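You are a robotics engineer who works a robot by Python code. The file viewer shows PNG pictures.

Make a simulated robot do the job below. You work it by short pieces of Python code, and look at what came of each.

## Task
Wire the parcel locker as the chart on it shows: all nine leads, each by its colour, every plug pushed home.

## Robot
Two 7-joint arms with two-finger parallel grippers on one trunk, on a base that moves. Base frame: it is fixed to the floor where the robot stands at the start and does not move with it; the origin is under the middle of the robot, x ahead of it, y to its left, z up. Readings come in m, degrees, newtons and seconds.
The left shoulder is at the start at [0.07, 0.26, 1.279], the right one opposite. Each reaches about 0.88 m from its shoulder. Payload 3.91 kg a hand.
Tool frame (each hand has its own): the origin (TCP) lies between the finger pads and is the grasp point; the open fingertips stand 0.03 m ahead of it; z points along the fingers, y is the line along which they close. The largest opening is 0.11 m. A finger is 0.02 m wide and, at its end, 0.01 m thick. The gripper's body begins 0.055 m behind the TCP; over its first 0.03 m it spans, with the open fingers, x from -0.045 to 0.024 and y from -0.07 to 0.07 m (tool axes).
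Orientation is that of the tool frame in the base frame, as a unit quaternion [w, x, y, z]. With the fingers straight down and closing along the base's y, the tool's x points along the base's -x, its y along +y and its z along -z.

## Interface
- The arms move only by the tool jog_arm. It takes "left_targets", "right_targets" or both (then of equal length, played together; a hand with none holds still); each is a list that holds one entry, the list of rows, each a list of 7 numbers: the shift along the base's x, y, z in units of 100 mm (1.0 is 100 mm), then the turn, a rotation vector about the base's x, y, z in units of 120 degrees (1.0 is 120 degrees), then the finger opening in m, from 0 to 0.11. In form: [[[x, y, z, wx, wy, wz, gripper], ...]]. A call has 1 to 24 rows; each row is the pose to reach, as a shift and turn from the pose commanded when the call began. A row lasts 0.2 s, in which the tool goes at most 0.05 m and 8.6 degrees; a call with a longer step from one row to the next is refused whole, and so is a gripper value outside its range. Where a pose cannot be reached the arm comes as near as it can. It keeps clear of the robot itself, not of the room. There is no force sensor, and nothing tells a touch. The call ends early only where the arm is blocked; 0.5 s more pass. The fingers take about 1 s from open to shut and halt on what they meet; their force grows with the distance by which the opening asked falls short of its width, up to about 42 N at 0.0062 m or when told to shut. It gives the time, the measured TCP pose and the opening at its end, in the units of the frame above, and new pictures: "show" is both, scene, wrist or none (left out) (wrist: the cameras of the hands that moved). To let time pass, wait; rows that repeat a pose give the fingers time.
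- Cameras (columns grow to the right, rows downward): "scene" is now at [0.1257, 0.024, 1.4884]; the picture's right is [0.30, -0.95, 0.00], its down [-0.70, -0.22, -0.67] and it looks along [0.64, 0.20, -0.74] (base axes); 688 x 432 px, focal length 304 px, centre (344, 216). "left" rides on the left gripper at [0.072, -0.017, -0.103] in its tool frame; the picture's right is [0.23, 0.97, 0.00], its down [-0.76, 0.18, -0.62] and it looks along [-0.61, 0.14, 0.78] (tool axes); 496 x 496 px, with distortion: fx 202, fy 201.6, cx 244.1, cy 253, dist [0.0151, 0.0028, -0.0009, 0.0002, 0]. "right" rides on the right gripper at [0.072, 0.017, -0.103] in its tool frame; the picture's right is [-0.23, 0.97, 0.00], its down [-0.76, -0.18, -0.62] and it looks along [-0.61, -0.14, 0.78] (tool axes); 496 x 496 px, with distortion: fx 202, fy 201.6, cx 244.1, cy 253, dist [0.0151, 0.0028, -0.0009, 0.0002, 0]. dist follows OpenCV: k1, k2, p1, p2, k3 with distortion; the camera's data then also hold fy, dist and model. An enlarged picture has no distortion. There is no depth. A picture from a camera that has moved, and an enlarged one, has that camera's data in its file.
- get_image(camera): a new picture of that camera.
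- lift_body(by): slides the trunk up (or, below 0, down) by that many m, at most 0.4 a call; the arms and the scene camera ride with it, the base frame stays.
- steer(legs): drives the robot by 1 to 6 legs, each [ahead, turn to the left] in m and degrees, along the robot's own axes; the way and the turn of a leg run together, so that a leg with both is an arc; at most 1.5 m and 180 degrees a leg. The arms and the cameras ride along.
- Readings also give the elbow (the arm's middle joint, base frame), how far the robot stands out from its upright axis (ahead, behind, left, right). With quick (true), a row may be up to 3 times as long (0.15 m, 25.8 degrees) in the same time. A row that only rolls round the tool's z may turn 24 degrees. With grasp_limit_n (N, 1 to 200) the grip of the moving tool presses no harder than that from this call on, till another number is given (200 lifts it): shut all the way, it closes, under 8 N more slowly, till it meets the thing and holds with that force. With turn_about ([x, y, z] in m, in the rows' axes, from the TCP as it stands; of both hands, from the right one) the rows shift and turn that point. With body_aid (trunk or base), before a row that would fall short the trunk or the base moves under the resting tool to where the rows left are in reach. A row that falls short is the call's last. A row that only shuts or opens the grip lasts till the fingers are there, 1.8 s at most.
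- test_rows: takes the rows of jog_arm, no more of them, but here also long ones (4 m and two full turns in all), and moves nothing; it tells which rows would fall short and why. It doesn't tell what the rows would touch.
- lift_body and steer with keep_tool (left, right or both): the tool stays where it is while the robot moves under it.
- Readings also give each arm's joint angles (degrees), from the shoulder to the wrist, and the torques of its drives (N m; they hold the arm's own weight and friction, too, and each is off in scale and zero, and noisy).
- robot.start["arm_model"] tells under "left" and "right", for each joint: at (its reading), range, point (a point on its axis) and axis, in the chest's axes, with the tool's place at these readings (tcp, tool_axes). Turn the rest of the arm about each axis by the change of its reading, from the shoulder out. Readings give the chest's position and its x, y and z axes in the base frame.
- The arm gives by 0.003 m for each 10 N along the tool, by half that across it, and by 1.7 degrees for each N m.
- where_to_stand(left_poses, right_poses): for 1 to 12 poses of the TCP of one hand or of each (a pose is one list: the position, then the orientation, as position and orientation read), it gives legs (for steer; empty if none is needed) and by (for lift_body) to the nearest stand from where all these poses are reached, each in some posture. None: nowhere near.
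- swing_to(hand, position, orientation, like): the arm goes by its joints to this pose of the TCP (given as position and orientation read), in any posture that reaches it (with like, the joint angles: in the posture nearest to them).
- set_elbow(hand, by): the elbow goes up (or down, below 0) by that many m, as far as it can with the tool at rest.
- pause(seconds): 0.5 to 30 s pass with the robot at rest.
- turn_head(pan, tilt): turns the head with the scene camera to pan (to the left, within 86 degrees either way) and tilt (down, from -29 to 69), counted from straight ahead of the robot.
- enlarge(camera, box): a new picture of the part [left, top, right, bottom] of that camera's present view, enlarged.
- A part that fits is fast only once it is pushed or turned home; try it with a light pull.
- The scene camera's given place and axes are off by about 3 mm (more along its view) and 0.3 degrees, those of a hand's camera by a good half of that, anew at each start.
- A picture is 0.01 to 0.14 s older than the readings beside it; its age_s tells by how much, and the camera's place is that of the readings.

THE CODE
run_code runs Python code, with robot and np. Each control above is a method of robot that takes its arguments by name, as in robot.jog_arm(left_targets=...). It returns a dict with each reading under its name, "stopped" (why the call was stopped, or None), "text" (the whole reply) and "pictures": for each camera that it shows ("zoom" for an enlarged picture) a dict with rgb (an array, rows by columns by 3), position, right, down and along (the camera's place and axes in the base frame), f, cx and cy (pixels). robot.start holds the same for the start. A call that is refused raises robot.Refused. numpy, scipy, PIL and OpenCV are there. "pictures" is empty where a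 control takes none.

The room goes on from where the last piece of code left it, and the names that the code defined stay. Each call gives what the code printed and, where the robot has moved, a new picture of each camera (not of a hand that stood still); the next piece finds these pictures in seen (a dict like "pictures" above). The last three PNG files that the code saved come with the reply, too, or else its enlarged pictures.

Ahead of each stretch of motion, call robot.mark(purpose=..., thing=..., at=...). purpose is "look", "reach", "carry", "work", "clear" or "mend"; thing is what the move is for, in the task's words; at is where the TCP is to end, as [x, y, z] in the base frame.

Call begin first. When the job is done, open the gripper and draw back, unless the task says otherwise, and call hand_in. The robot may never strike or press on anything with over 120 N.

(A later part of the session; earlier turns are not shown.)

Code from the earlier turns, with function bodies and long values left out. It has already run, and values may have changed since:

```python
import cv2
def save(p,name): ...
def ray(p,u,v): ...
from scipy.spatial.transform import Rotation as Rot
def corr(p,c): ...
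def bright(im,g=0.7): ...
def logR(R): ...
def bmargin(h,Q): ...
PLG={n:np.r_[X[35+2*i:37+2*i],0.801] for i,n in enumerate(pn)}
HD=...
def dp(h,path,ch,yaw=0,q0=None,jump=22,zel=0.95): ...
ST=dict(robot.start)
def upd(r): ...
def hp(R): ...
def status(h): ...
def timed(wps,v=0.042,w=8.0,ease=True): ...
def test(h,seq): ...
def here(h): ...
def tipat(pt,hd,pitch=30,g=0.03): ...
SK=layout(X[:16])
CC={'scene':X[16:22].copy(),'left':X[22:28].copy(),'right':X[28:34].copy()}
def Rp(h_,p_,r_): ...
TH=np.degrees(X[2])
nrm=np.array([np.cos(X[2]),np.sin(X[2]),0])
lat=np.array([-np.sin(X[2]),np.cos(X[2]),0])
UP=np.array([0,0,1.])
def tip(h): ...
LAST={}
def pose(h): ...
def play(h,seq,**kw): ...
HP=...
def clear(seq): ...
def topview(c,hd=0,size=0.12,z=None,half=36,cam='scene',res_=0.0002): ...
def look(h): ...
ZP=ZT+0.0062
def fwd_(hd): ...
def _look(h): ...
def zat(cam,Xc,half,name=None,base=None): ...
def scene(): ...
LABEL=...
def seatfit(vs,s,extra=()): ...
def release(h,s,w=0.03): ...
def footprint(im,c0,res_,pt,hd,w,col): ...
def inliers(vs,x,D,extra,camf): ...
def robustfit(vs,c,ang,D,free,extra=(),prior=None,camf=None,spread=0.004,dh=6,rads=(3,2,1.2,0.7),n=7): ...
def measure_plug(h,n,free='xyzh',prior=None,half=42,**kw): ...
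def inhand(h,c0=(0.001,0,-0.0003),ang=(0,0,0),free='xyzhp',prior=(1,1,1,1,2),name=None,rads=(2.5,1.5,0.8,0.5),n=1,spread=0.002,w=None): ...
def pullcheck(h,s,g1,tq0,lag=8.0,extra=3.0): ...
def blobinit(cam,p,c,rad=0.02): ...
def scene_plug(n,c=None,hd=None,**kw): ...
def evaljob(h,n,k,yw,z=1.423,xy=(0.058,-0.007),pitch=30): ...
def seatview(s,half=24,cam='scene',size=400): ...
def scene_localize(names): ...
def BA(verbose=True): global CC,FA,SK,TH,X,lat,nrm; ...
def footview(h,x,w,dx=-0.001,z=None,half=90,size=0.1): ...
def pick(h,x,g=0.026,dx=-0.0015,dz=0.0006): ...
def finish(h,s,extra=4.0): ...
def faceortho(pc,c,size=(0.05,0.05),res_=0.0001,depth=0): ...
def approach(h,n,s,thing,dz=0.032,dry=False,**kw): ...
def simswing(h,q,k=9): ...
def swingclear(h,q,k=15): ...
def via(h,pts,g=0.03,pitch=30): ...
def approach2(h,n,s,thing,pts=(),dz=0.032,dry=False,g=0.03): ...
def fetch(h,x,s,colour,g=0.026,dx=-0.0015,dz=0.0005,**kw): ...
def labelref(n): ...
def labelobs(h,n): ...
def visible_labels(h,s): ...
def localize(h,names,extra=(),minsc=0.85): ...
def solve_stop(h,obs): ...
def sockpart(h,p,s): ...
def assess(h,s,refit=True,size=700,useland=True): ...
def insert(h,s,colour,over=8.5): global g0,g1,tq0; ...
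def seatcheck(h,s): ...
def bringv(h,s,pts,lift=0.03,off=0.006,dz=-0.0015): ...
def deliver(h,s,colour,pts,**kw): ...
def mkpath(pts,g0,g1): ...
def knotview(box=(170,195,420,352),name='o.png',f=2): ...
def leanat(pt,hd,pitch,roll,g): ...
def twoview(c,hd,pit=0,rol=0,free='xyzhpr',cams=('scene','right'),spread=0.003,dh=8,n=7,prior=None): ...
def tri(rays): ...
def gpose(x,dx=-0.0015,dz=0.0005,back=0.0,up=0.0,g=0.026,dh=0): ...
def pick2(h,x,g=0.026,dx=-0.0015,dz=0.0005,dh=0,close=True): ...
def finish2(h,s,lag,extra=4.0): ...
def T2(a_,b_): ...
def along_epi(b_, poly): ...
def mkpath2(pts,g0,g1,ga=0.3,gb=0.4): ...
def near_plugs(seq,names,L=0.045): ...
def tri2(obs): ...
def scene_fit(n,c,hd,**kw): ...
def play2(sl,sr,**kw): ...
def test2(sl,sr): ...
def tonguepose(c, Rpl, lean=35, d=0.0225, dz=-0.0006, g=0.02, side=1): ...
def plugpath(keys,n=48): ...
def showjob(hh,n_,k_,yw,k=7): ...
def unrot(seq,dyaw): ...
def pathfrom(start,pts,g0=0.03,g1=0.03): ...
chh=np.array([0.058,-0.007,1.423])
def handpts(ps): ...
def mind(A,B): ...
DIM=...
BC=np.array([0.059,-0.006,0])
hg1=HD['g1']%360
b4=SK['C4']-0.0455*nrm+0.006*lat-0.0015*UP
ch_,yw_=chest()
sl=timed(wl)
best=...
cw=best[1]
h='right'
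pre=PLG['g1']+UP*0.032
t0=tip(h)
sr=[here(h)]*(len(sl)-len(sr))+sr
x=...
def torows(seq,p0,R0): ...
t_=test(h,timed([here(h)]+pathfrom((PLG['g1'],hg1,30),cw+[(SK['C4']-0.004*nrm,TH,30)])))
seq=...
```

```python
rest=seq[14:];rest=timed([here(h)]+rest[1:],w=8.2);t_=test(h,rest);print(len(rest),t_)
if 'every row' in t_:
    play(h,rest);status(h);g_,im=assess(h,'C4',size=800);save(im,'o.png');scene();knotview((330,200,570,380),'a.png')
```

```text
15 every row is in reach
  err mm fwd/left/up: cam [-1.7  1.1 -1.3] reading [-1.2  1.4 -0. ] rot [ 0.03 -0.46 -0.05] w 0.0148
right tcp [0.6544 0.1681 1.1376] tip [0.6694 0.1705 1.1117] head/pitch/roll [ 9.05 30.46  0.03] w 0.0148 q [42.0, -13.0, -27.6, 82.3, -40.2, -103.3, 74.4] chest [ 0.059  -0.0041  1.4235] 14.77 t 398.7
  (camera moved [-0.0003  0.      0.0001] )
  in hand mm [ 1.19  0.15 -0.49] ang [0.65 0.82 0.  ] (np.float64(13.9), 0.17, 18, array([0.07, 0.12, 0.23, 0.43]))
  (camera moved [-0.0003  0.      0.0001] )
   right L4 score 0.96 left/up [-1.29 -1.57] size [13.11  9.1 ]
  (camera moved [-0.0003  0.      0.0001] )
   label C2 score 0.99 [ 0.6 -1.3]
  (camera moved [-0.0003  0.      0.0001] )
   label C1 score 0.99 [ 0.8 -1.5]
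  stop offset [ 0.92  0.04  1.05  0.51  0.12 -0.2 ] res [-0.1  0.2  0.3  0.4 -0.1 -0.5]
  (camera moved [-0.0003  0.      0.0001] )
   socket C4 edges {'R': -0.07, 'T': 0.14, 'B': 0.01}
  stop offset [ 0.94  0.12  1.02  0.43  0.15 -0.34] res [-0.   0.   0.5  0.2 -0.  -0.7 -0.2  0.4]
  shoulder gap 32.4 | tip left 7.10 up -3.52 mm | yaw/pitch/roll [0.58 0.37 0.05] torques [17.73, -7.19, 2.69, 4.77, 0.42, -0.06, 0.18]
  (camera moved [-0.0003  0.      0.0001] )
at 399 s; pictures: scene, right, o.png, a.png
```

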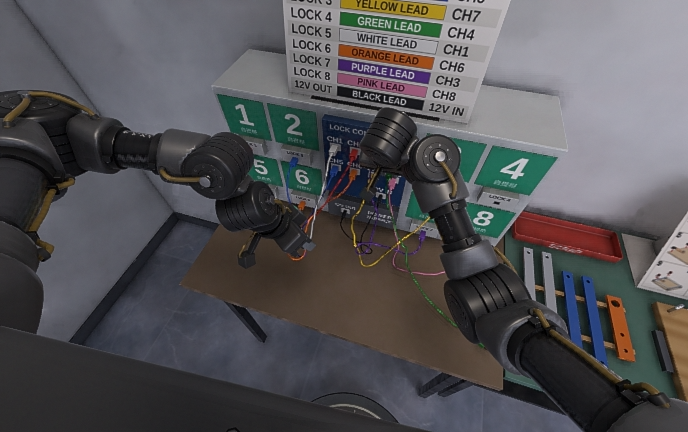

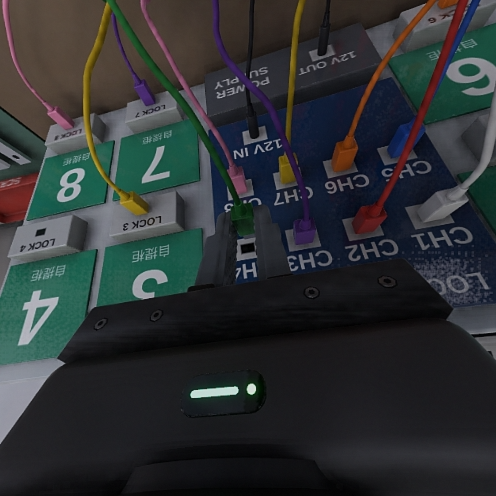

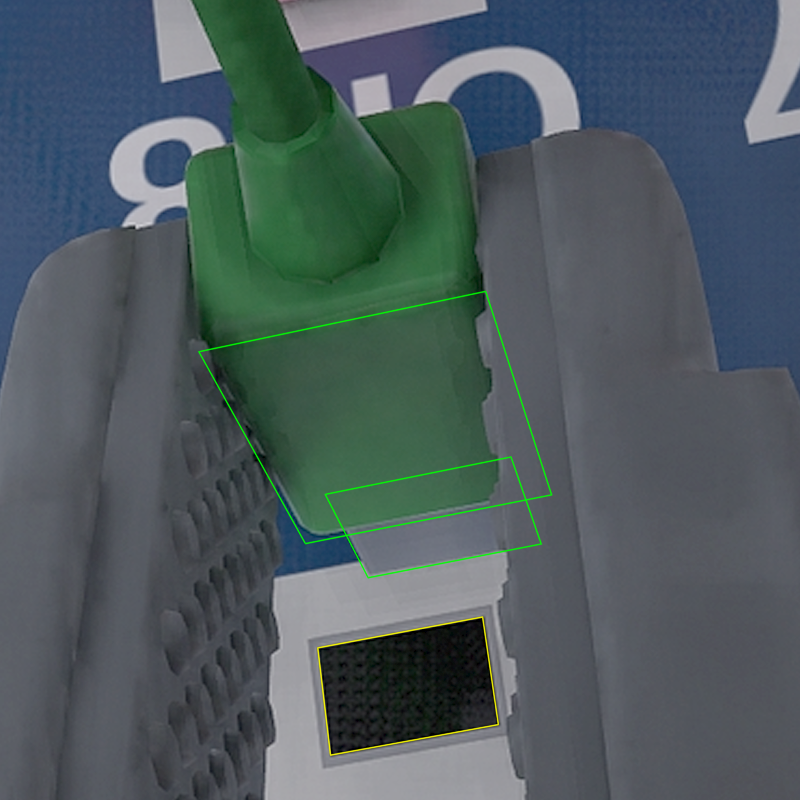

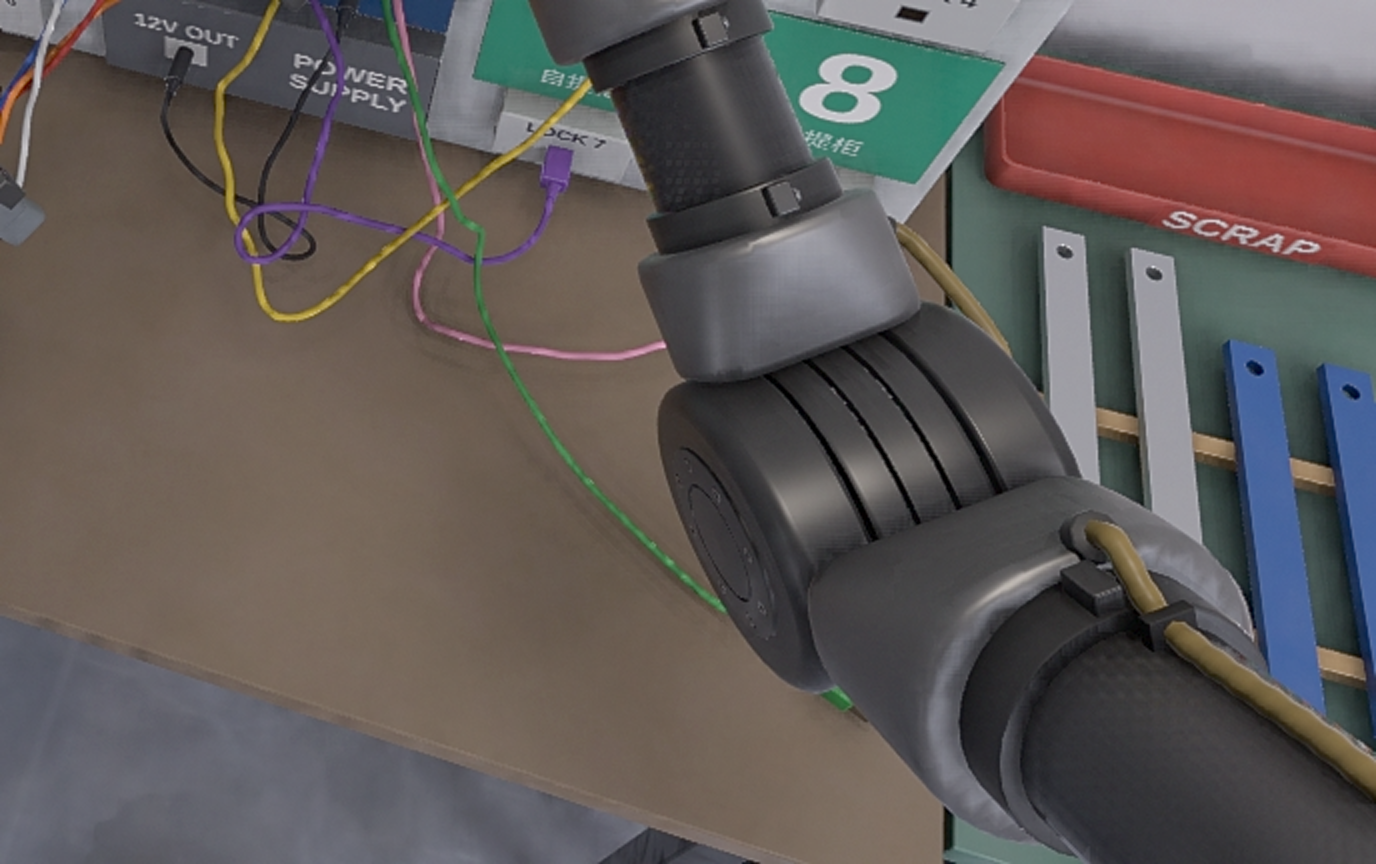

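```python
look(h);ok=insert(h,'C4','green');print(ok);status(h)
```

```text
err mm fwd/left/up: cam [-0.1 -1.   0.1] reading [ 0.  -0.6  0.5] rot [-0.08  0.08 -0.12] w 0.0148
  in hand mm [ 1.19  0.14 -0.57] ang [0.63 0.48 0.  ] (np.float64(12.0), 0.08, 16, array([0.07, 0.12, 0.22, 0.43]))
   right L4 score 0.97 left/up [-1.48  0.29] size [13.08  9.06]
   label C3 score 0.99 [-0.7 -0.2]
   label C2 score 0.99 [-0.6 -0.1]
  stop offset [ 0.21  0.76 -0.08  1.43  0.33 -0.05] res [-0.2  0.5  0.1 -0.7  0.1  0.3]
   socket C4 edges {'R': -0.09, 'T': 0.11}
  stop offset [ 0.24  0.85 -0.13  1.3   0.38 -0.2 ] res [-0.1  0.3  0.3 -1.   0.2 -0.1 -0.4  0.5]
  shoulder gap 17.3 | tip left -0.64 up -0.71 mm | yaw/pitch/roll [ 0.04  0.   -0.  ] torques [18.26, -6.8, 2.84, 4.76, 0.49, -0.06, 0.24]
  moved fwd/left/up [19.   1.   0.2] asked (25.83, np.float64(0.64), 0.11) w 0.0147 
   right L4 score 0.96 left/up [-1.38 -0.64] size [13.08  9.07]
   label C3 score 0.98 [-0.6 -1.3]
   label C2 score 0.99 [-0.6 -1.3]
  stop offset [ 0.14  0.63  0.98  1.96  0.03 -0.08] res [-0.2  0.5  0.3 -0.6 -0.2 -0.1]
  shoulder gap -1.4 | tip left 0.18 up -0.23 mm | yaw/pitch/roll [-0.01  0.9  -0.22] torques [27.58, -4.77, 5.62, 6.84, 1.19, 1.4, 0.14]
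force [18.8  2.5  5.4]
True
right tcp [0.6895 0.1665 1.1407] tip [0.7041 0.1685 1.1146] head/pitch/roll [ 8.48 29.57 -0.33] w 0.0147 q [47.3, -12.1, -26.7, 73.4, -38.5, -98.4, 72.7] chest [ 0.0542 -0.0064  1.4224] 14.78 t 402.8
at 403 s; pictures: scene, right, left, o.png
```

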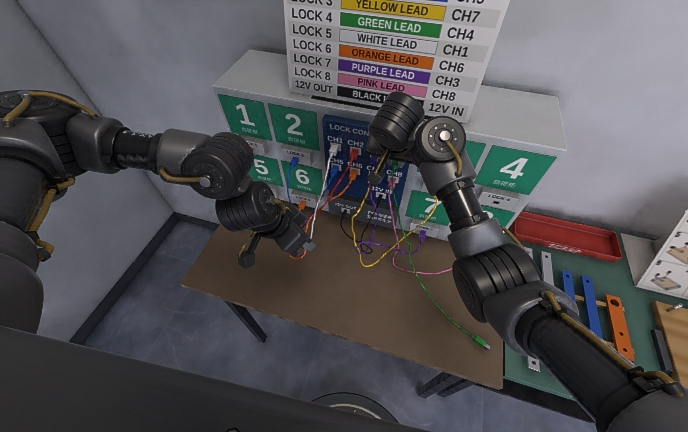

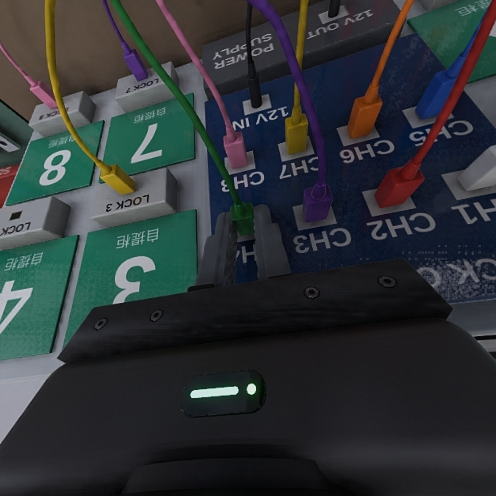

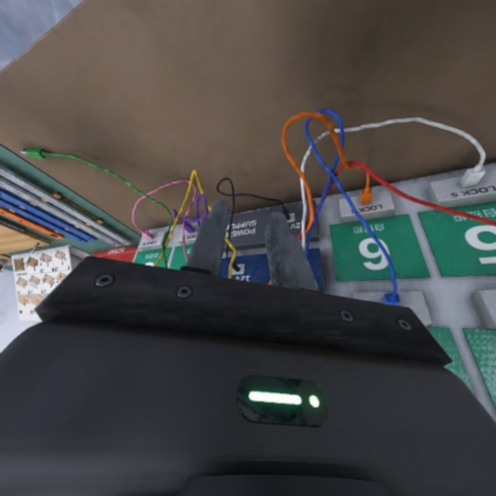

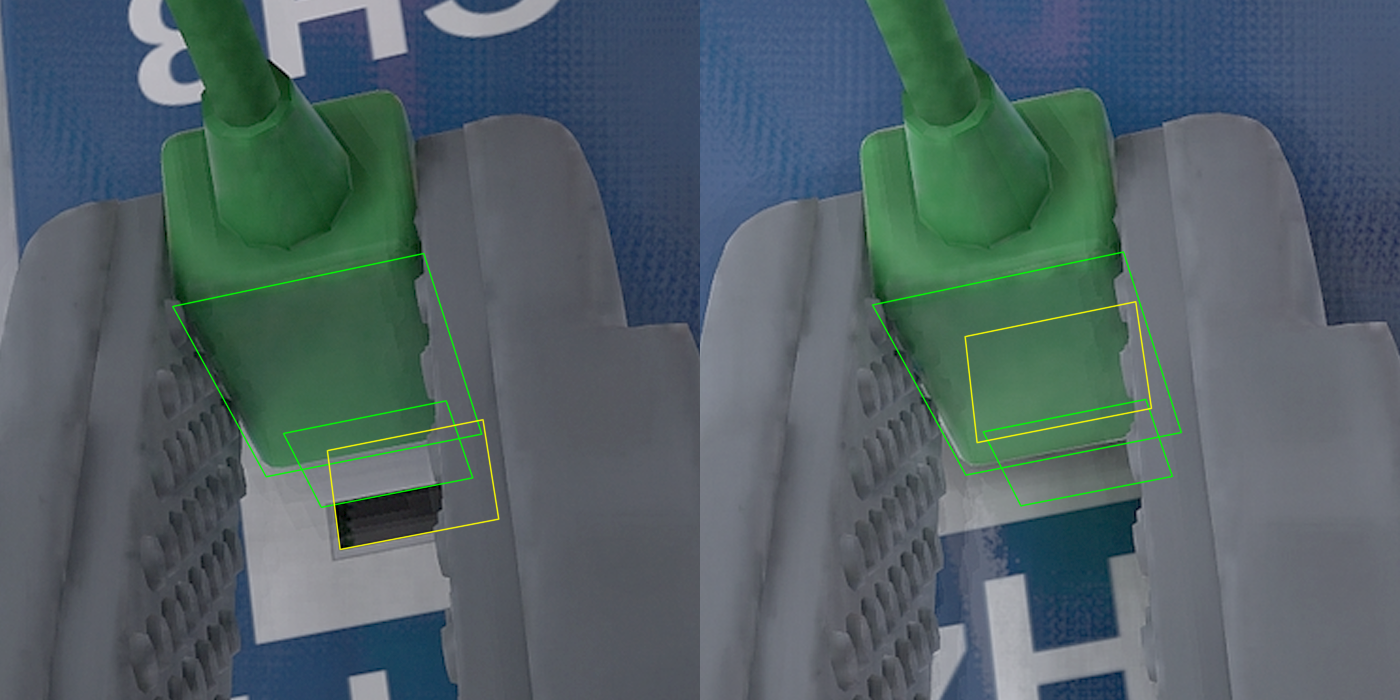

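```python
ok=finish(h,'C4')
if ok:
    save(seatcheck(h,'C4'),'o.png');status(h)
    p,im=topview(np.array([0.51,-0.17]),0,size=0.16,half=40);save(im,'c.png')
```

```text
moved fwd/left/up [-0.6 -0.3 -0.4] asked (np.float64(-11.146237057576501), 0, 0.6) w 0.0147 
   right L4 score 0.96 left/up [-2.76 -0.85] size [13.17  9.09]
   label C3 score 0.99 [-0.8 -1.2]
   label C2 score 0.99 [-0.8 -1.1]
  stop offset [ 0.48  1.01  0.65  1.94 -0.03  0.33] res [-0.3  0.5  0.7 -0.9 -0.5  0.2]
  shoulder gap -1.4 | tip left 0.22 up -0.17 mm | yaw/pitch/roll [-0.06 -0.02  0.01] torques [18.87, -8.4, 2.75, 5.48, 0.45, -0.19, 0.22]
force [-3.1  0.4  2.5]
holds True
  w 0.0295 t 404.7
   right L4 score 0.95 left/up [-2.97 -1.13] size [13.19  9.14]
   label C2 score 0.98 [ 0.7 -0.4]
   label C8 score 0.82 [-0.5 -0.7]
  stop offset [ 1.38  0.39 -0.27  0.35  0.29  0.23] res [-0.1 -0.1  0.6 -0.5 -0.4  1.3]
   right L4 score 0.95 left/up [-2.97 -1.13] size [13.19  9.14]
   label C2 score 0.98 [ 0.7 -0.4]
   label C8 score 0.82 [-0.5 -0.7]
  stop offset [ 1.38  0.39 -0.27  0.35  0.29  0.23] res [-0.1 -0.1  0.6 -0.5 -0.4  1.3]
  seat of C4 if on axis: gap -0.41 left 0.31 (0.29, 40, array([0.12, 0.03, 0.01]))
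right tcp [0.6858 0.1661 1.1428] tip [0.7008 0.1683 1.1169] head/pitch/roll [ 8.48 30.39 -0.02] w 0.0295 q [46.1, -11.9, -27.1, 76.3, -38.6, -99.4, 73.0] chest [ 0.0584 -0.0055  1.4224] 14.78 t 404.7
at 405 s; pictures: scene, right, left, r.png, o.png, c.png
```

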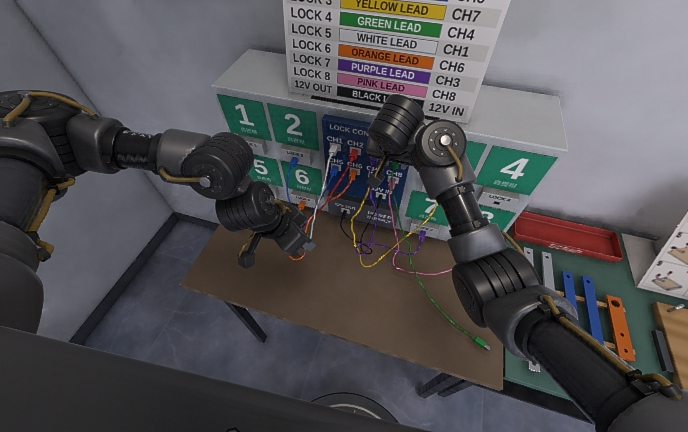

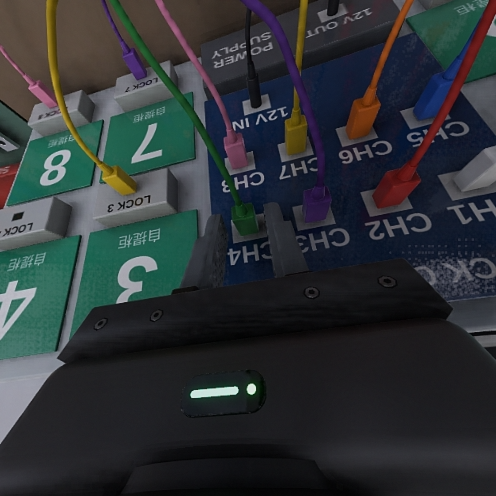

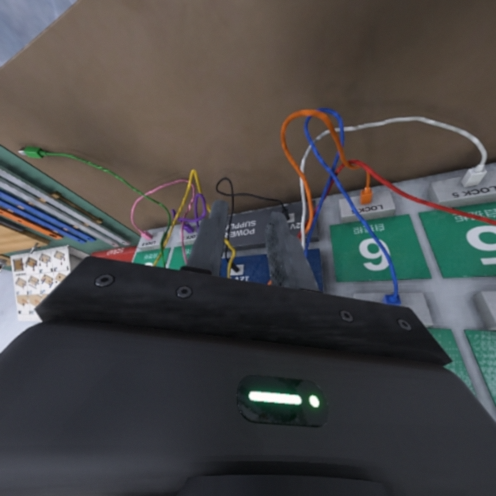

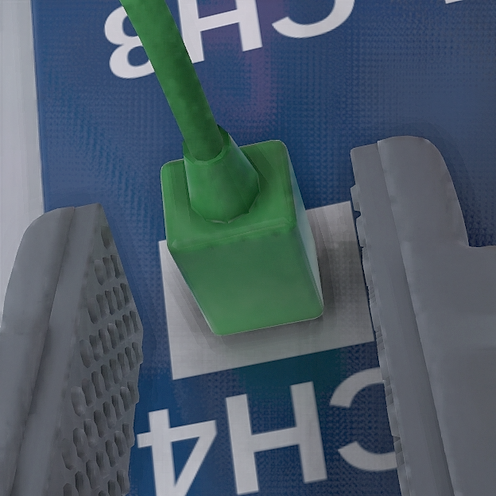

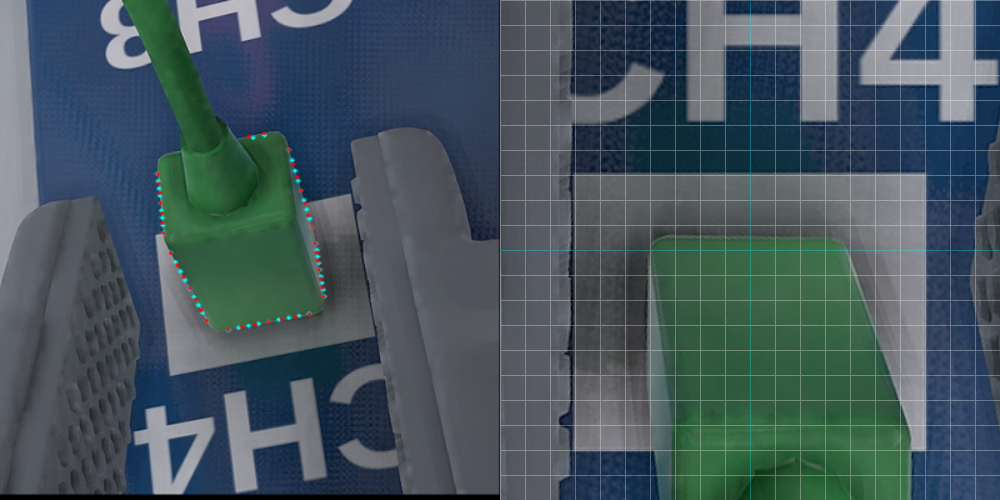

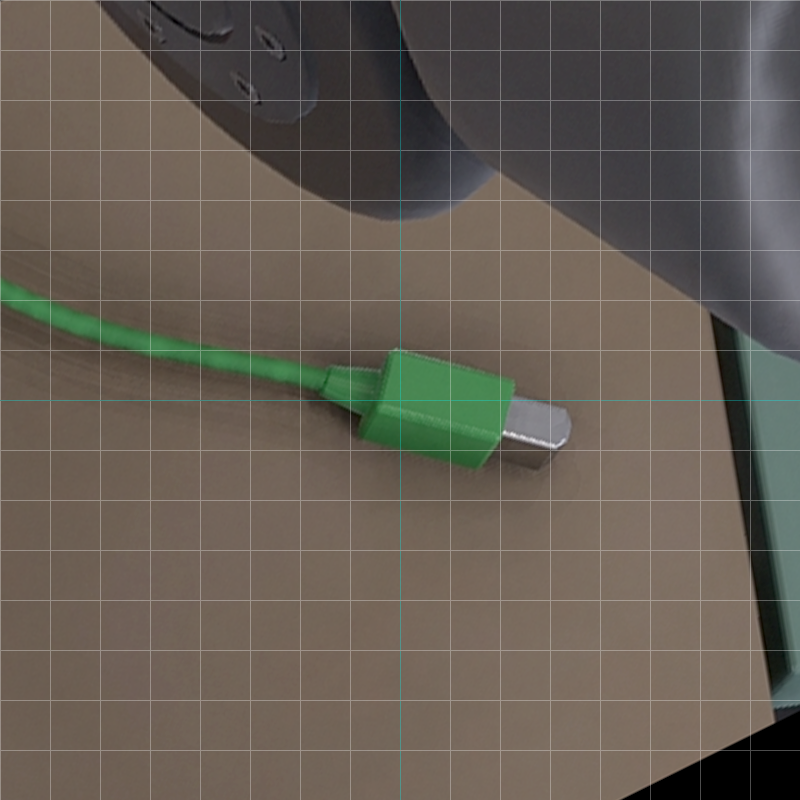

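```python
x,im=twoview([0.508,-0.177,0.8075],-104,0,90,free='xyh',cams=('scene',),spread=0.0015,dh=4);save(im,'a.png')
c=x[:3].copy();c[2]=0.8073;hr=x[3];PLG['g2']=c;HD['g2']=hr
bl4=SK['L4']-0.0455*nrm-0.006*lat-0.0015*UP
for HO_,PS_ in((np.array([0.51,-0.09,0.95]),-45),(np.array([0.52,-0.11,0.95]),-55)):
    pp=plugpath([(c,hr,0,90),(c+np.array([0.0,0.006,0.035]),hr+2,0,92),((c+HO_)/2+UP*0.025,(hr+PS_)/2-5,0,125),(HO_,PS_,0,180)],24);wr=[tonguepose(a_,b_,g=0,d=0.0218) for a_,b_ in pp]
    wl=pathfrom((HO_,PS_,30),[(np.array([0.56,-0.10,1.0]),-28,30),(np.array([0.64,-0.10,1.04]),-2,30),(bl4,TH,30),(SK['L4']-0.008*nrm,TH,30)])[::2]
    print(HO_,PS_,clear(wr),[(yw,round(float(dp('right',[w_[:2] for w_ in wr],chh,yw,jump=26,zel=0.98)[0])),round(float(dp('left',[w_[:2] for w_ in wl],chh,yw,jump=26)[0]))) for yw in(0,-3,-6,-9,-12)])
v,i,tr=dp('left',[w_[:2] for w_ in wl],chh,-7,jump=26)
for j in range(0,len(tr),4): print(np.degrees(tr[j]).round(0),bmargin('left',tr[j:j+1]).round(0))
```

```text
[ 0.5069 -0.1764  0.8075] [-104.7    0.    90. ] (np.float64(38.0), 0.69, 52, array([0.06, 0.05, 0.25]))
[ 0.51 -0.09  0.95] -45 hand clears face 177 mm, table 48 mm [(0, 35, 6), (-3, 44, 10), (-6, 40, 14), (-9, 45, 9), (-12, 45, -1)]
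[ 0.52 -0.11  0.95] -55 hand clears face 200 mm, table 48 mm [(0, 41, 6), (-3, 34, 10), (-6, 33, 14), (-9, 45, 10), (-12, 35, -1)]
[ 16.  -5. -25.  96. -68. -76.  48.] [16.]
[ 16.  -7. -26. 100. -61. -86.  56.] [16.]
[ 21.  -5. -35. 101. -38. -92.  56.] [18.]
[ 29.  -5. -41.  95. -26. -98.  64.] [17.]
[ 40.  -7. -43.  79. -23. -96.  76.] [16.]
[ 51.  -8. -41.  59. -30. -85.  84.] [15.]
at 405 s; pictures: a.png
```

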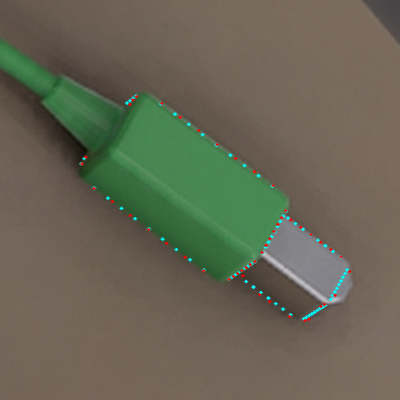

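```python
h='right';DY=-20.3;g_=tonguepose(c,Rp(hr,0,90),d=0.0218);tg=g_[0]+0.03*g_[1][:,2]
wr_=BC+Rp(-DY,0,0)@(tg+UP*0.095-BC);t0=tip(h)
seq=timed(mkpath([(t0-0.035*nrm+0.02*UP,TH,32),(np.array([0.59,0.10,1.10]),25,42),(np.array([0.53,0.01,0.98]),65,40),(wr_,hr+180-DY,35)],0.03,0.024))
t_=test(h,seq);print(len(seq),clear(seq),near_plugs(seq,['C3','C8','L3']),t_,min(mind(here('left'),b__) for b__ in seq))
if 'every row' in t_:
    robot.mark(purpose="reach",thing="green lead's free plug (by its tongue, to roll it flat)",at=g_[0].tolist())
    play(h,seq);r=upd(robot.steer(legs=[[0,DY]]));print(r['stopped']);look('left');look('right');scene();status('left');status('right')
```

```text
14 hand clears face 38 mm, table 143 mm {'C3': 94, 'C8': 170, 'L3': 125} right hand would fall short: row 8, 9, 10, 11, 12, 13, 14 (row 8: the arm would meet the robot's body; short by 0.01 m and 3.0 degrees; another posture of the arm reaches the last pose; with body_aid the robot looks for a place from which the rows are in reach) 0.087
at 405 s; pictures: scene
```

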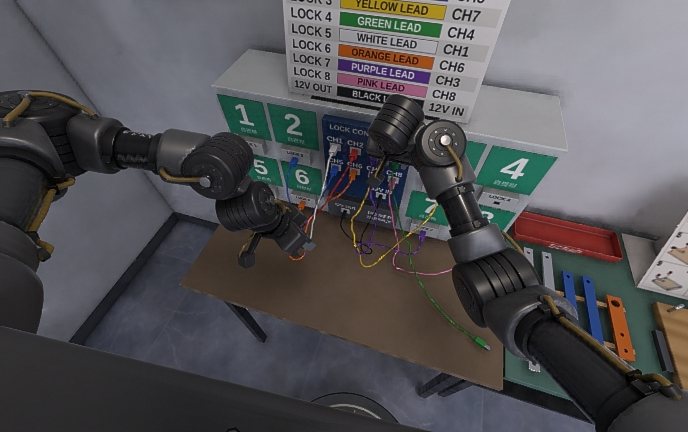

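```python
e_=(wr_,hr+180-DY,35);s_=(t0-0.035*nrm+0.02*UP,TH,31)
opts={'a':[s_,(np.array([0.60,0.12,1.12]),30,30),(np.array([0.55,0.05,1.02]),65,30),e_],
'b':[s_,(np.array([0.60,0.13,1.11]),22,38),(np.array([0.52,0.08,0.99]),57,40),e_],
'c':[s_,(np.array([0.61,0.10,1.12]),40,30),(np.array([0.57,0.02,1.03]),80,30),e_],
'd':[s_,(np.array([0.61,0.11,1.12]),30,24),(np.array([0.56,0.03,1.02]),70,24),e_]}
for k_,o_ in opts.items():
    seq=timed(mkpath(o_,0.03,0.024));print(k_,len(seq),clear(seq),near_plugs(seq,['C3','C8','L3']),test(h,seq)[:150],min(mind(here('left'),b__) for b__ in seq))
```

```text
a 14 hand clears face 37 mm, table 143 mm {'C3': 93, 'C8': 169, 'L3': 98} right hand would fall short: row 5, 6, 7, 8, 9, 10, 11, 12, 13, 14 (row 5: the arm would meet the robot's body; short by 0.006 m and 2.0 degrees; anot 0.093
b 14 hand clears face 36 mm, table 143 mm {'C3': 94, 'C8': 170, 'L3': 116} right hand would fall short: row 8, 9, 10, 11, 12, 13, 14 (row 8: the arm would meet the robot's body; short by 0.029 m and 8.0 degrees; another postu 0.084
c 15 hand clears face 38 mm, table 143 mm {'C3': 93, 'C8': 169, 'L3': 95} right hand would fall short: row 5, 6, 7, 8, 9, 10, 11, 12, 13, 14, 15 (row 5: the arm would meet the robot's body; short by 0.009 m and 4.0 degrees;  0.097
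d 14 hand clears face 38 mm, table 143 mm {'C3': 93, 'C8': 169, 'L3': 94} right hand would fall short: row 5, 6, 7, 8, 9, 10, 11, 12, 13, 14 (row 5: the arm would meet the robot's body; short by 0.024 m and 8.0 degrees; anot 0.097
at 405 s; pictures: scene
```

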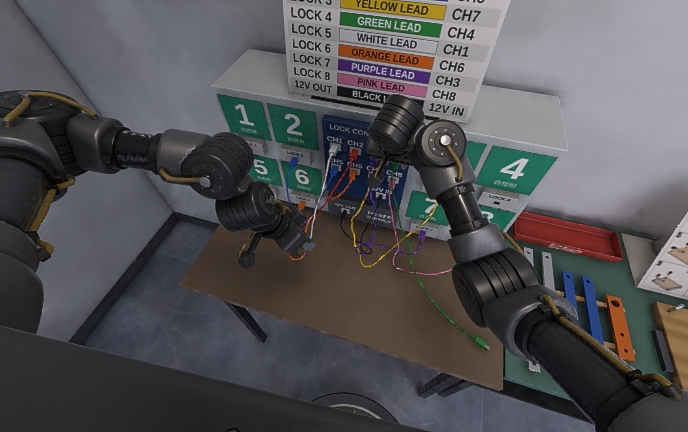

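```python
opts={'e':[s_,(np.array([0.60,0.11,1.10]),9,42),(np.array([0.53,0.02,0.97]),30,48),e_],
'f':[s_,(np.array([0.60,0.10,1.10]),9,45),(np.array([0.54,0.0,0.98]),45,58),e_],
'g':[s_,(np.array([0.60,0.09,1.10]),0,38),(np.array([0.54,-0.01,0.96]),10,35),e_],
'h':[s_,(np.array([0.62,0.10,1.12]),15,50),(np.array([0.56,0.0,1.0]),55,60),e_]}
for k_,o_ in opts.items():
    seq=timed(mkpath(o_,0.03,0.024));print(k_,len(seq),clear(seq),near_plugs(seq,['C3','C8','L3']),test(h,seq)[:170],min(mind(here('left'),b__) for b__ in seq))
```

```text
e 18 hand clears face 37 mm, table 131 mm {'C3': 93, 'C8': 169, 'L3': 125} every row is in reach 0.074
f 18 hand clears face 37 mm, table 123 mm {'C3': 93, 'C8': 169, 'L3': 125} right hand would fall short: row 9, 10, 11, 12, 13, 14, 15, 16, 17, 18 (row 9: joint 3, 7 at its end (1 is at the shoulder); short by 0.027 m and 8.0 degrees; another pos 0.077
g 21 hand clears face 37 mm, table 143 mm {'C3': 93, 'C8': 164, 'L3': 125} every row is in reach 0.073
h 17 hand clears face 37 mm, table 136 mm {'C3': 93, 'C8': 169, 'L3': 125} every row is in reach 0.088
at 405 s; pictures: scene
```

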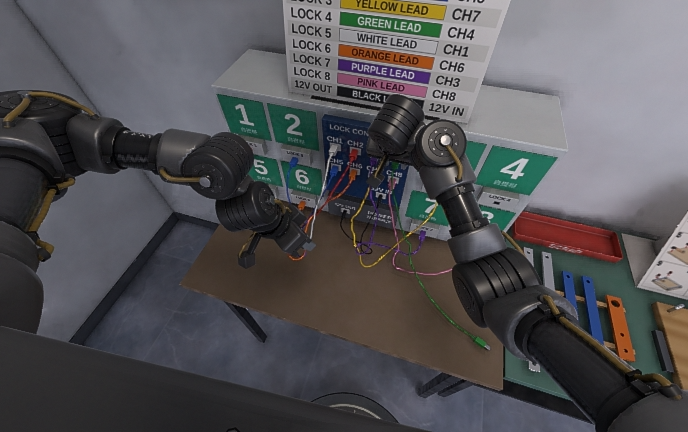

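```python
seq=timed(mkpath(opts['e'],0.03,0.024))
robot.mark(purpose="reach",thing="green lead's free plug (by its tongue, to roll it flat)",at=g_[0].tolist())
play(h,seq);status(h)
if np.linalg.norm(tip(h)-wr_)<0.008:
    r=upd(robot.steer(legs=[[0,DY]]));print(r['stopped']);look('left');look('right');status('left');status('right')
scene()
```

```text
err mm fwd/left/up: cam [-0.9 -0.  -0.3] reading [-0.7  0.2 -0.1] rot [0.07 0.01 0.09] w 0.0236
right tcp [ 0.5422 -0.0501  0.926 ] tip [ 0.5404 -0.033   0.9014] head/pitch/roll [95.72 34.99  0.07] w 0.0236 q [71.5, 38.0, -123.7, 97.6, -14.8, -2.9, 58.9] chest [ 0.0589 -0.0052  1.4235] 14.78 t 411.3
None
left tcp [0.5268 0.1303 1.0667] tip [0.5357 0.1214 1.0395] head/pitch/roll [-45.36  24.86   0.08] w 0.0298 q [79.0, 41.1, -101.5, 125.9, -58.5, -34.0, 125.0] chest [ 0.06   -0.0026  1.4219] -5.7 t 413.0
right tcp [ 0.4968 -0.2149  0.9262] tip [ 0.5012 -0.1982  0.9016] head/pitch/roll [75.23 35.04  0.07] w 0.0236 q [71.4, 38.0, -123.7, 97.5, -14.8, -3.0, 59.0] chest [ 0.06   -0.0026  1.4219] -5.7 t 413.0
at 413 s; pictures: scene, right, left
```

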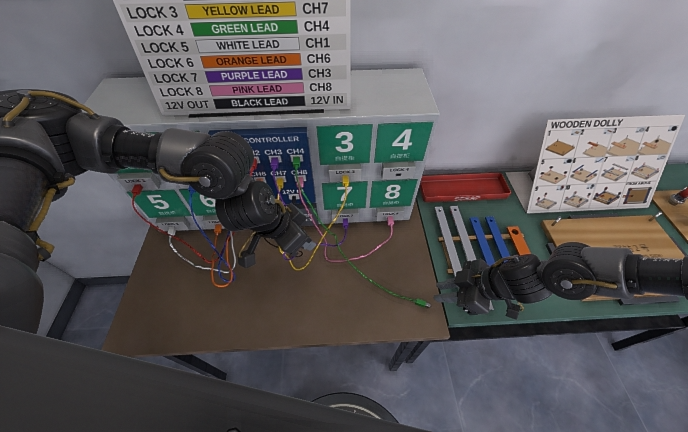

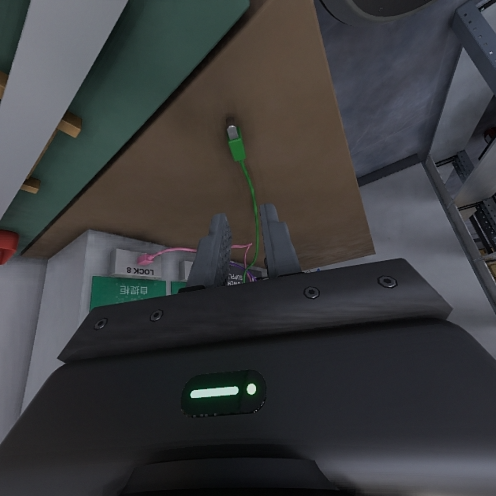

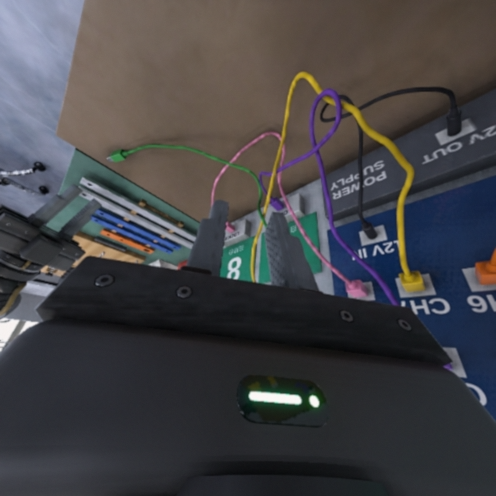

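```python
zl=robot.enlarge(camera='left',box=[50,135,150,235])['pictures']['zoom'];zs=robot.enlarge(camera='scene',box=[415,195,555,330])['pictures']['zoom']
zr=robot.enlarge(camera='right',box=[0,0,260,260])['pictures']['zoom']
save(bright(zl['rgb']),'a.png');save(bright(zs['rgb']),'b.png');save(bright(zr['rgb']),'c.png')
print(np.unique(HP.round(3),axis=0)[[0,-1]],HP[HP[:,0]>0.05])
```

```text
[[-0.06  0.   -0.25]
 [ 0.1   0.04 -0.09]] [[ 0.1  -0.04 -0.09]
 [ 0.1  -0.04 -0.13]
 [ 0.1   0.04 -0.09]
 [ 0.1   0.04 -0.13]
 [ 0.06  0.   -0.12]
 [ 0.06  0.   -0.19]
 [ 0.06  0.   -0.25]]
at 413 s; pictures: a.png, b.png, c.png
```

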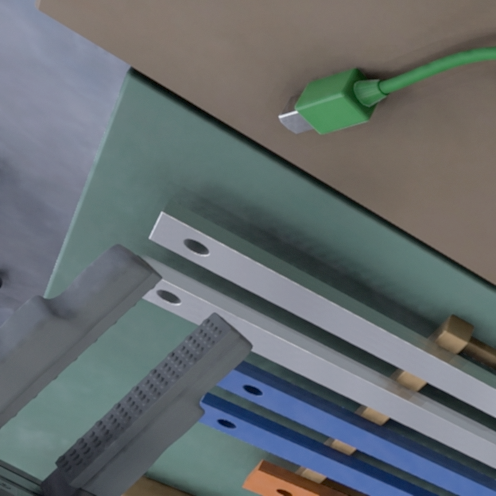

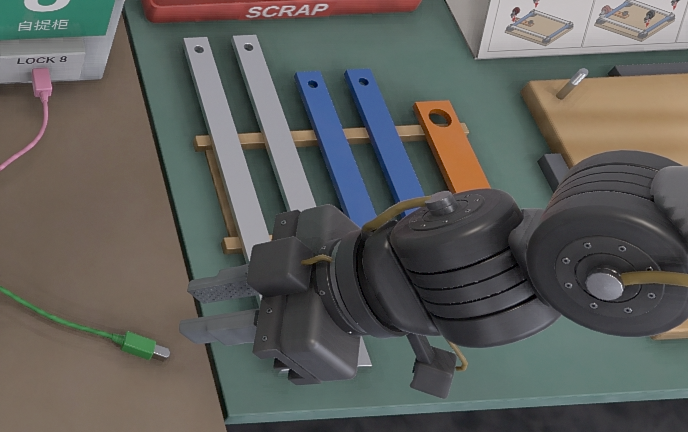

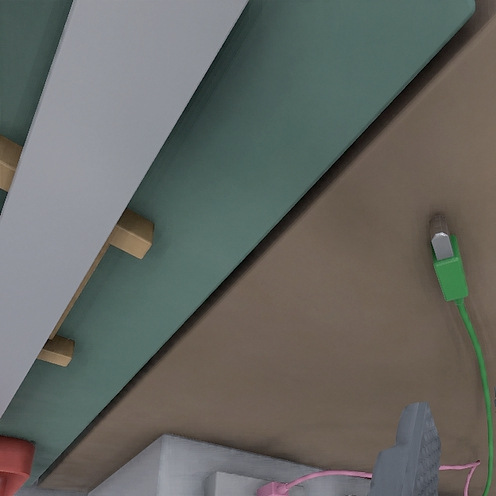

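```python
A_,B_,C_=[corr(p_,CC[n_]) for p_,n_ in((zl,'left'),(zs,'scene'),(zr,'right'))]
print('bench corner',tri2([(A_,130,68),(B_,228,418),(C_,476,10)]))
print('bar end',tri2([(A_,448,340),(B_,230,243),(C_,135,245)]))
# near rail: top-left edge, as a plane from the right camera, met by rays of the others
o,d1=ray(C_,246,0);_,d2=ray(C_,0,420);n_=np.cross(d1,d2)
for p_,uv in((A_,(163,212)),(A_,(420,345)),(B_,(184,39)),(B_,(237,235))):
    o2,d=ray(p_,*uv);print('rail edge',(o2+d*((o-o2)@n_)/(d@n_)).round(3))
g_=tonguepose(c,Rp(hr,0,90),d=0.0218)
for l_ in(35,25,20):
    g2_=tonguepose(c,Rp(hr,0,90),lean=l_,d=0.0218);W=g2_[0]+HP@g2_[1].T;print(l_,W[W[:,2]<0.9].round(3).tolist())
```

```text
bench corner (array([ 0.4577, -0.2502,  0.7974]), [0.6, 1.2, 0.7])
bar end (array([ 0.6096, -0.263 ,  0.8132]), [0.7, 0.8, 0.9])
rail edge [ 0.494 -0.292  0.82 ]
rail edge [ 0.602 -0.273  0.819]
rail edge [ 0.837 -0.235  0.822]
rail edge [ 0.619 -0.27   0.813]
35 [[0.552, -0.281, 0.863], [0.547, -0.298, 0.887], [0.416, -0.246, 0.863], [0.412, -0.263, 0.887], [0.512, -0.314, 0.876], [0.435, -0.294, 0.876], [0.502, -0.353, 0.848], [0.496, -0.376, 0.88], [0.425, -0.333, 0.848], [0.419, -0.355, 0.88], [0.467, -0.328, 0.895]]
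25 [[0.555, -0.271, 0.874], [0.419, -0.236, 0.874], [0.516, -0.301, 0.894], [0.438, -0.28, 0.894], [0.504, -0.344, 0.873], [0.427, -0.324, 0.873]]
20 [[0.556, -0.265, 0.878], [0.421, -0.23, 0.878], [0.506, -0.338, 0.885], [0.429, -0.318, 0.885]]
at 413 s; pictures: none, as the robot has not moved
```

```python
scene_localize(['L4'])
x,im=twoview(c,hr,0,90,free='xyh',cams=('scene',),spread=0.0015,dh=3);x2,im2=twoview(x[:3],x[3],0,90,free='xyzh',cams=('scene','right'),spread=0.0015,dh=3,prior=[4,4,1,4])
c=np.r_[x2[:2],0.8073];hr=x2[3];g_=tonguepose(c,Rp(hr,0,90),d=0.0218,dz=-0.001);tg=g_[0]+0.03*g_[1][:,2]
HO=np.array([0.51,-0.09,0.95]);PSI=-45;wt=HO-fwd_(PSI)*0.075+UP*0.045
h='left';wl=mkpath([(np.array([0.48,0.05,1.025]),-45,28),(wt,PSI,30)],0.03,0.03);sl=timed(wl)
w2=pathfrom((wt,PSI,30),[(HO,PSI,30)])+pathfrom((HO,PSI,30),[(np.array([0.56,-0.10,1.0]),-28,30),(np.array([0.64,-0.10,1.04]),-2,30),(bl4,TH,30),(SK['L4']-0.004*nrm,TH,30)])
h='right';sr=timed([here(h),(g_[0]+UP*0.024,g_[1],0.022)],v=0.025);t_=test2(sl,sr);print(len(sl),len(sr),t_,[mind(a_,b__) for a_,b__ in zip(sl,sr+[sr[-1]]*5)])
if 'every row' in t_:
    play2(sl,sr);scene();status('left');status('right')
    x,im=twoview(c,hr,0,90,free='xyh',cams=('right',),spread=0.001,dh=3,prior=[4,4,4])
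    x2,im2=twoview(c,hr,0,90,free='xyzh',cams=('right','left'),spread=0.001,dh=3,prior=[4,4,1,4]);save(im2,'a.png')
    h='left';print(test(h,timed([here(h)]+w2)));h='right'
```

```text
scene L4 score 0.96 left/up [ 0.08 -0.04] size [13.02  8.98]
  stop offset [ 0.01 -0.03  0.01 -0.03 -0.04 -0.03] res [ 0. -0.]
   [ 0.507  -0.1764  0.8073] [-104.6    0.    90. ] (np.float64(39.5), 0.53, 49, array([0.06, 0.05, 0.26]))
   [ 0.5068 -0.1763  0.8077] [-104.3    0.    90. ] (np.float64(71.4), 0.6, 97, array([0.03, 0.04, 0.11, 0.1 ]))
6 5 every row is in reach [0.291, 0.268, 0.235, 0.2, 0.173, 0.157]
   left err mm [-2.1 -1.7 -0.3] rot [ 0.27 -0.03 -0.02] w 0.0298
   right err mm [ 0.9 -2.6 -1. ] rot [ 0.15  0.29 -0.15] w 0.0217
left tcp [ 0.4442 -0.0281  1.0207] tip [ 0.4549 -0.0386  0.9947] head/pitch/roll [-45.02  29.83   0.21] w 0.0298 q [71.7, 10.0, -107.6, 121.7, -68.3, -54.3, 154.2] chest [ 0.0593 -0.0054  1.4231] -5.66 t 414.7
right tcp [ 0.4981 -0.2168  0.8538] tip [ 0.5023 -0.2001  0.8293] head/pitch/roll [75.57 35.07  0.32] w 0.0217 q [62.4, 33.0, -123.1, 83.6, -10.4, 2.1, 54.0] chest [ 0.0593 -0.0054  1.4231] -5.66 t 414.7
   [ 0.5071 -0.1781  0.8073] [-104.5    0.    90. ] (np.float64(37.5), 0.72, 59, array([0.06, 0.17, 0.1 ]))
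   [ 0.5075 -0.177   0.8067] [-104.4    0.    90. ] (np.float64(72.5), 0.82, 112, array([0.04, 0.07, 0.06, 0.09]))
every row is in reach
at 415 s; pictures: scene, right, left, a.png
```

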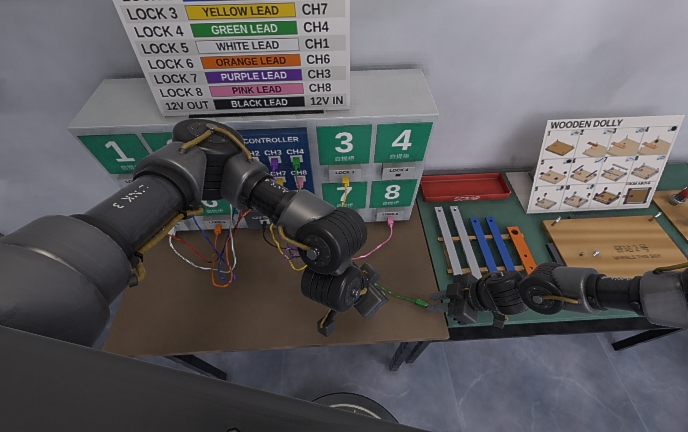

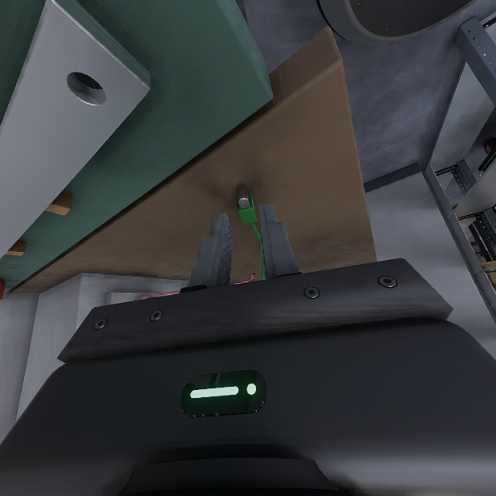

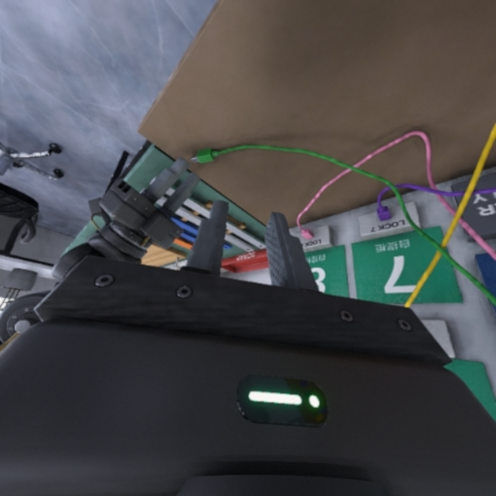

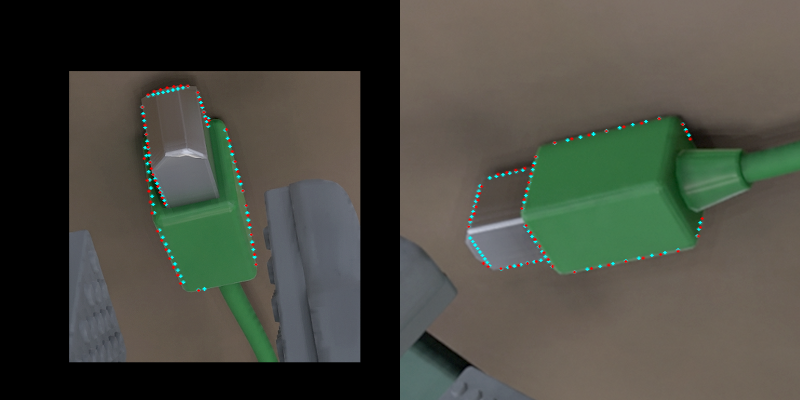

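```python
c=np.array([0.5072,-0.1773,0.8073]);hr=-104.5
g_=tonguepose(c,Rp(hr,0,90),d=0.0218,dz=-0.0008,g=0.02)
play(h,timed([here(h),(g_[0]+UP*0.01,g_[1],0.02),g_],v=0.016));look('left');scene()
p=zat('left',c+fwd_(hr)*0.015,36,None,LAST['left']);p2_=zat('right',c+fwd_(hr)*0.015,42,None,LAST['right'])
save(np.hstack([bright(p['rgb']),bright(p2_['rgb'])]),'a.png');status(h)
```

```text
err mm fwd/left/up: cam [2.2 0.7 1. ] reading [2.5 0.4 1.7] rot [-0.34  0.17  0.19] w 0.0201
right tcp [ 0.4973 -0.2127  0.832 ] tip [ 0.5016 -0.1962  0.8074] head/pitch/roll [75.69 34.84 -0.34] w 0.0201 q [60.5, 31.0, -124.3, 80.2, -8.1, 2.6, 53.5] chest [ 0.0597 -0.0056  1.4193] -5.66 t 416.0
at 416 s; pictures: scene, right, a.png
```

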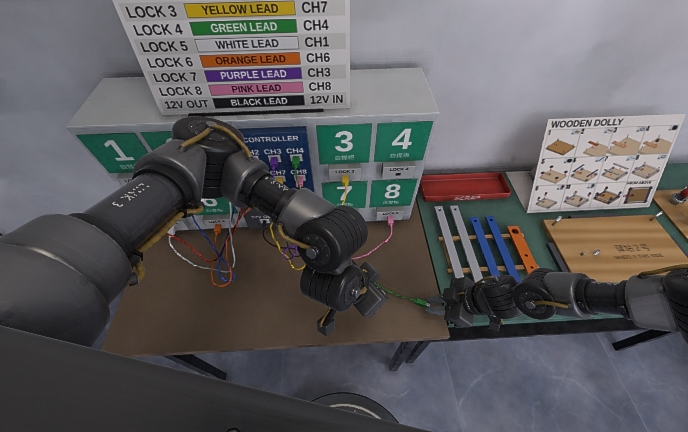

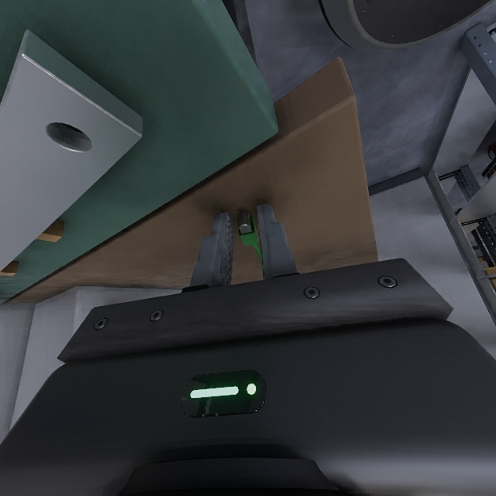

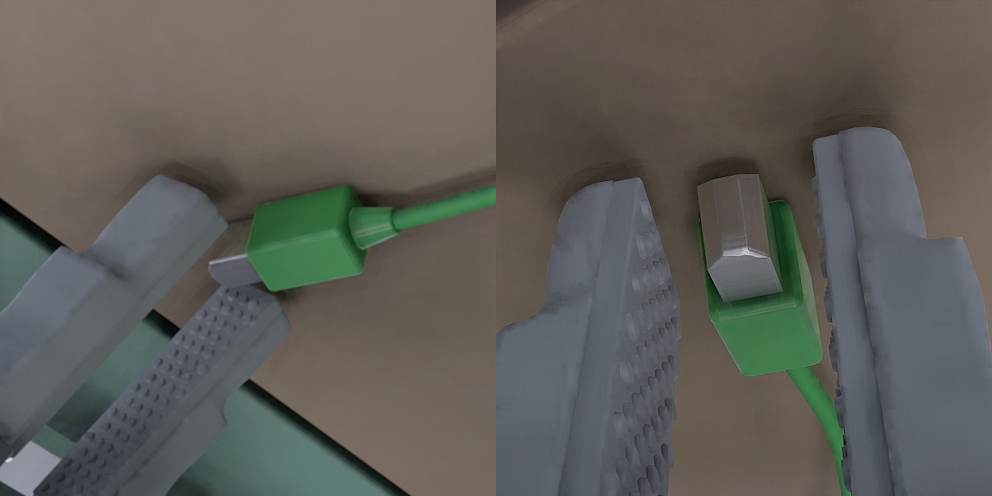

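```python
p0_,R0_=pose(h);d_=fwd_(hr)*0.0017-UP*0.0012
play(h,[(p0_+d_,R0_,0.016),(p0_+d_,R0_,0.0)]);look('left');print(ST['right_gripper_width'])
if 0.006<ST['right_gripper_width']<0.0078:
    pr,Rr=pose('right');hh_=hp(Rr)[0]-180;dd_=(tip('right')-c)@fwd_(hh_);print(dd_);c=tip('right')-fwd_(hh_)*dd_;c[2]=0.8072;Rpl=Rp(hh_,0,90)
    Tc,TR=Rpl.T@(pr-c),Rpl.T@Rr
    pp=plugpath([(c,hh_,0,90),(c+np.array([0.0,0.006,0.035]),hh_+2,0,92),((c+HO)/2+UP*0.025,(hh_+PSI)/2-5,0,125),(HO,PSI,0,180)])
    wr=[(a_+b_@Tc,b_@TR,0.0) for a_,b_ in pp];seq=timed(wr,v=0.035);t_=test(h,seq);print(len(seq),clear(seq),t_,min(mind(here('left'),b_) for b_ in seq))
    if 'every row' in t_:
        robot.mark(purpose="carry",thing="green lead's plug to the left hand, rolled flat",at=seq[-1][0].tolist())
        play(h,seq);look('left');status(h)
        pr,Rr=pose('right');Rpl=Rr@TR.T;cpl=pr-Rpl@Tc;print(cpl,Rot.from_matrix(Rpl).as_euler('ZYX',degrees=True));scene()
        D0=DIM;DIM=dict(D0);DIM['Lt']=-0.004
        try: x,im=twoview(cpl,PSI,0,0,free='xyzhpr',cams=('left','scene'),spread=0.001,dh=2,prior=[3,3,3,3,3,1]);save(im,'a.png')
        finally: DIM=D0
else: scene()
```

```text
err mm fwd/left/up: cam [-0.9 -0.2  0.8] reading [ 0.1 -0.5  1.3] rot [ 0.1  -0.13  0.08] w 0.0067
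0.0067
0.022250309334299646
16 hand clears face 177 mm, table 65 mm every row is in reach 0.103
  err mm fwd/left/up: cam [-0.4 -0.3 -0.9] reading [-0.5  0.2 -0.7] rot [ 0.42  0.17 -0.03] w 0.0067
right tcp [ 0.5202 -0.1354  0.949 ] tip [ 0.5255 -0.1059  0.9493] head/pitch/roll [  0.5   93.16 -89.41] w 0.0067 q [45.0, 27.5, -112.8, 61.5, 38.5, 49.1, -24.1] chest [ 0.0591 -0.0064  1.4215] -5.67 t 420.2
[ 0.5096 -0.0903  0.9495] [ -45.028     0.421  -179.8304]
   [ 0.5079 -0.0898  0.9495] [-44.2  -0.1   1.2] (np.float64(64.8), 0.45, 80, array([0.07, 0.05, 0.11, 0.18, 0.5 , 0.4 ]))
at 420 s; pictures: scene, right, a.png
```

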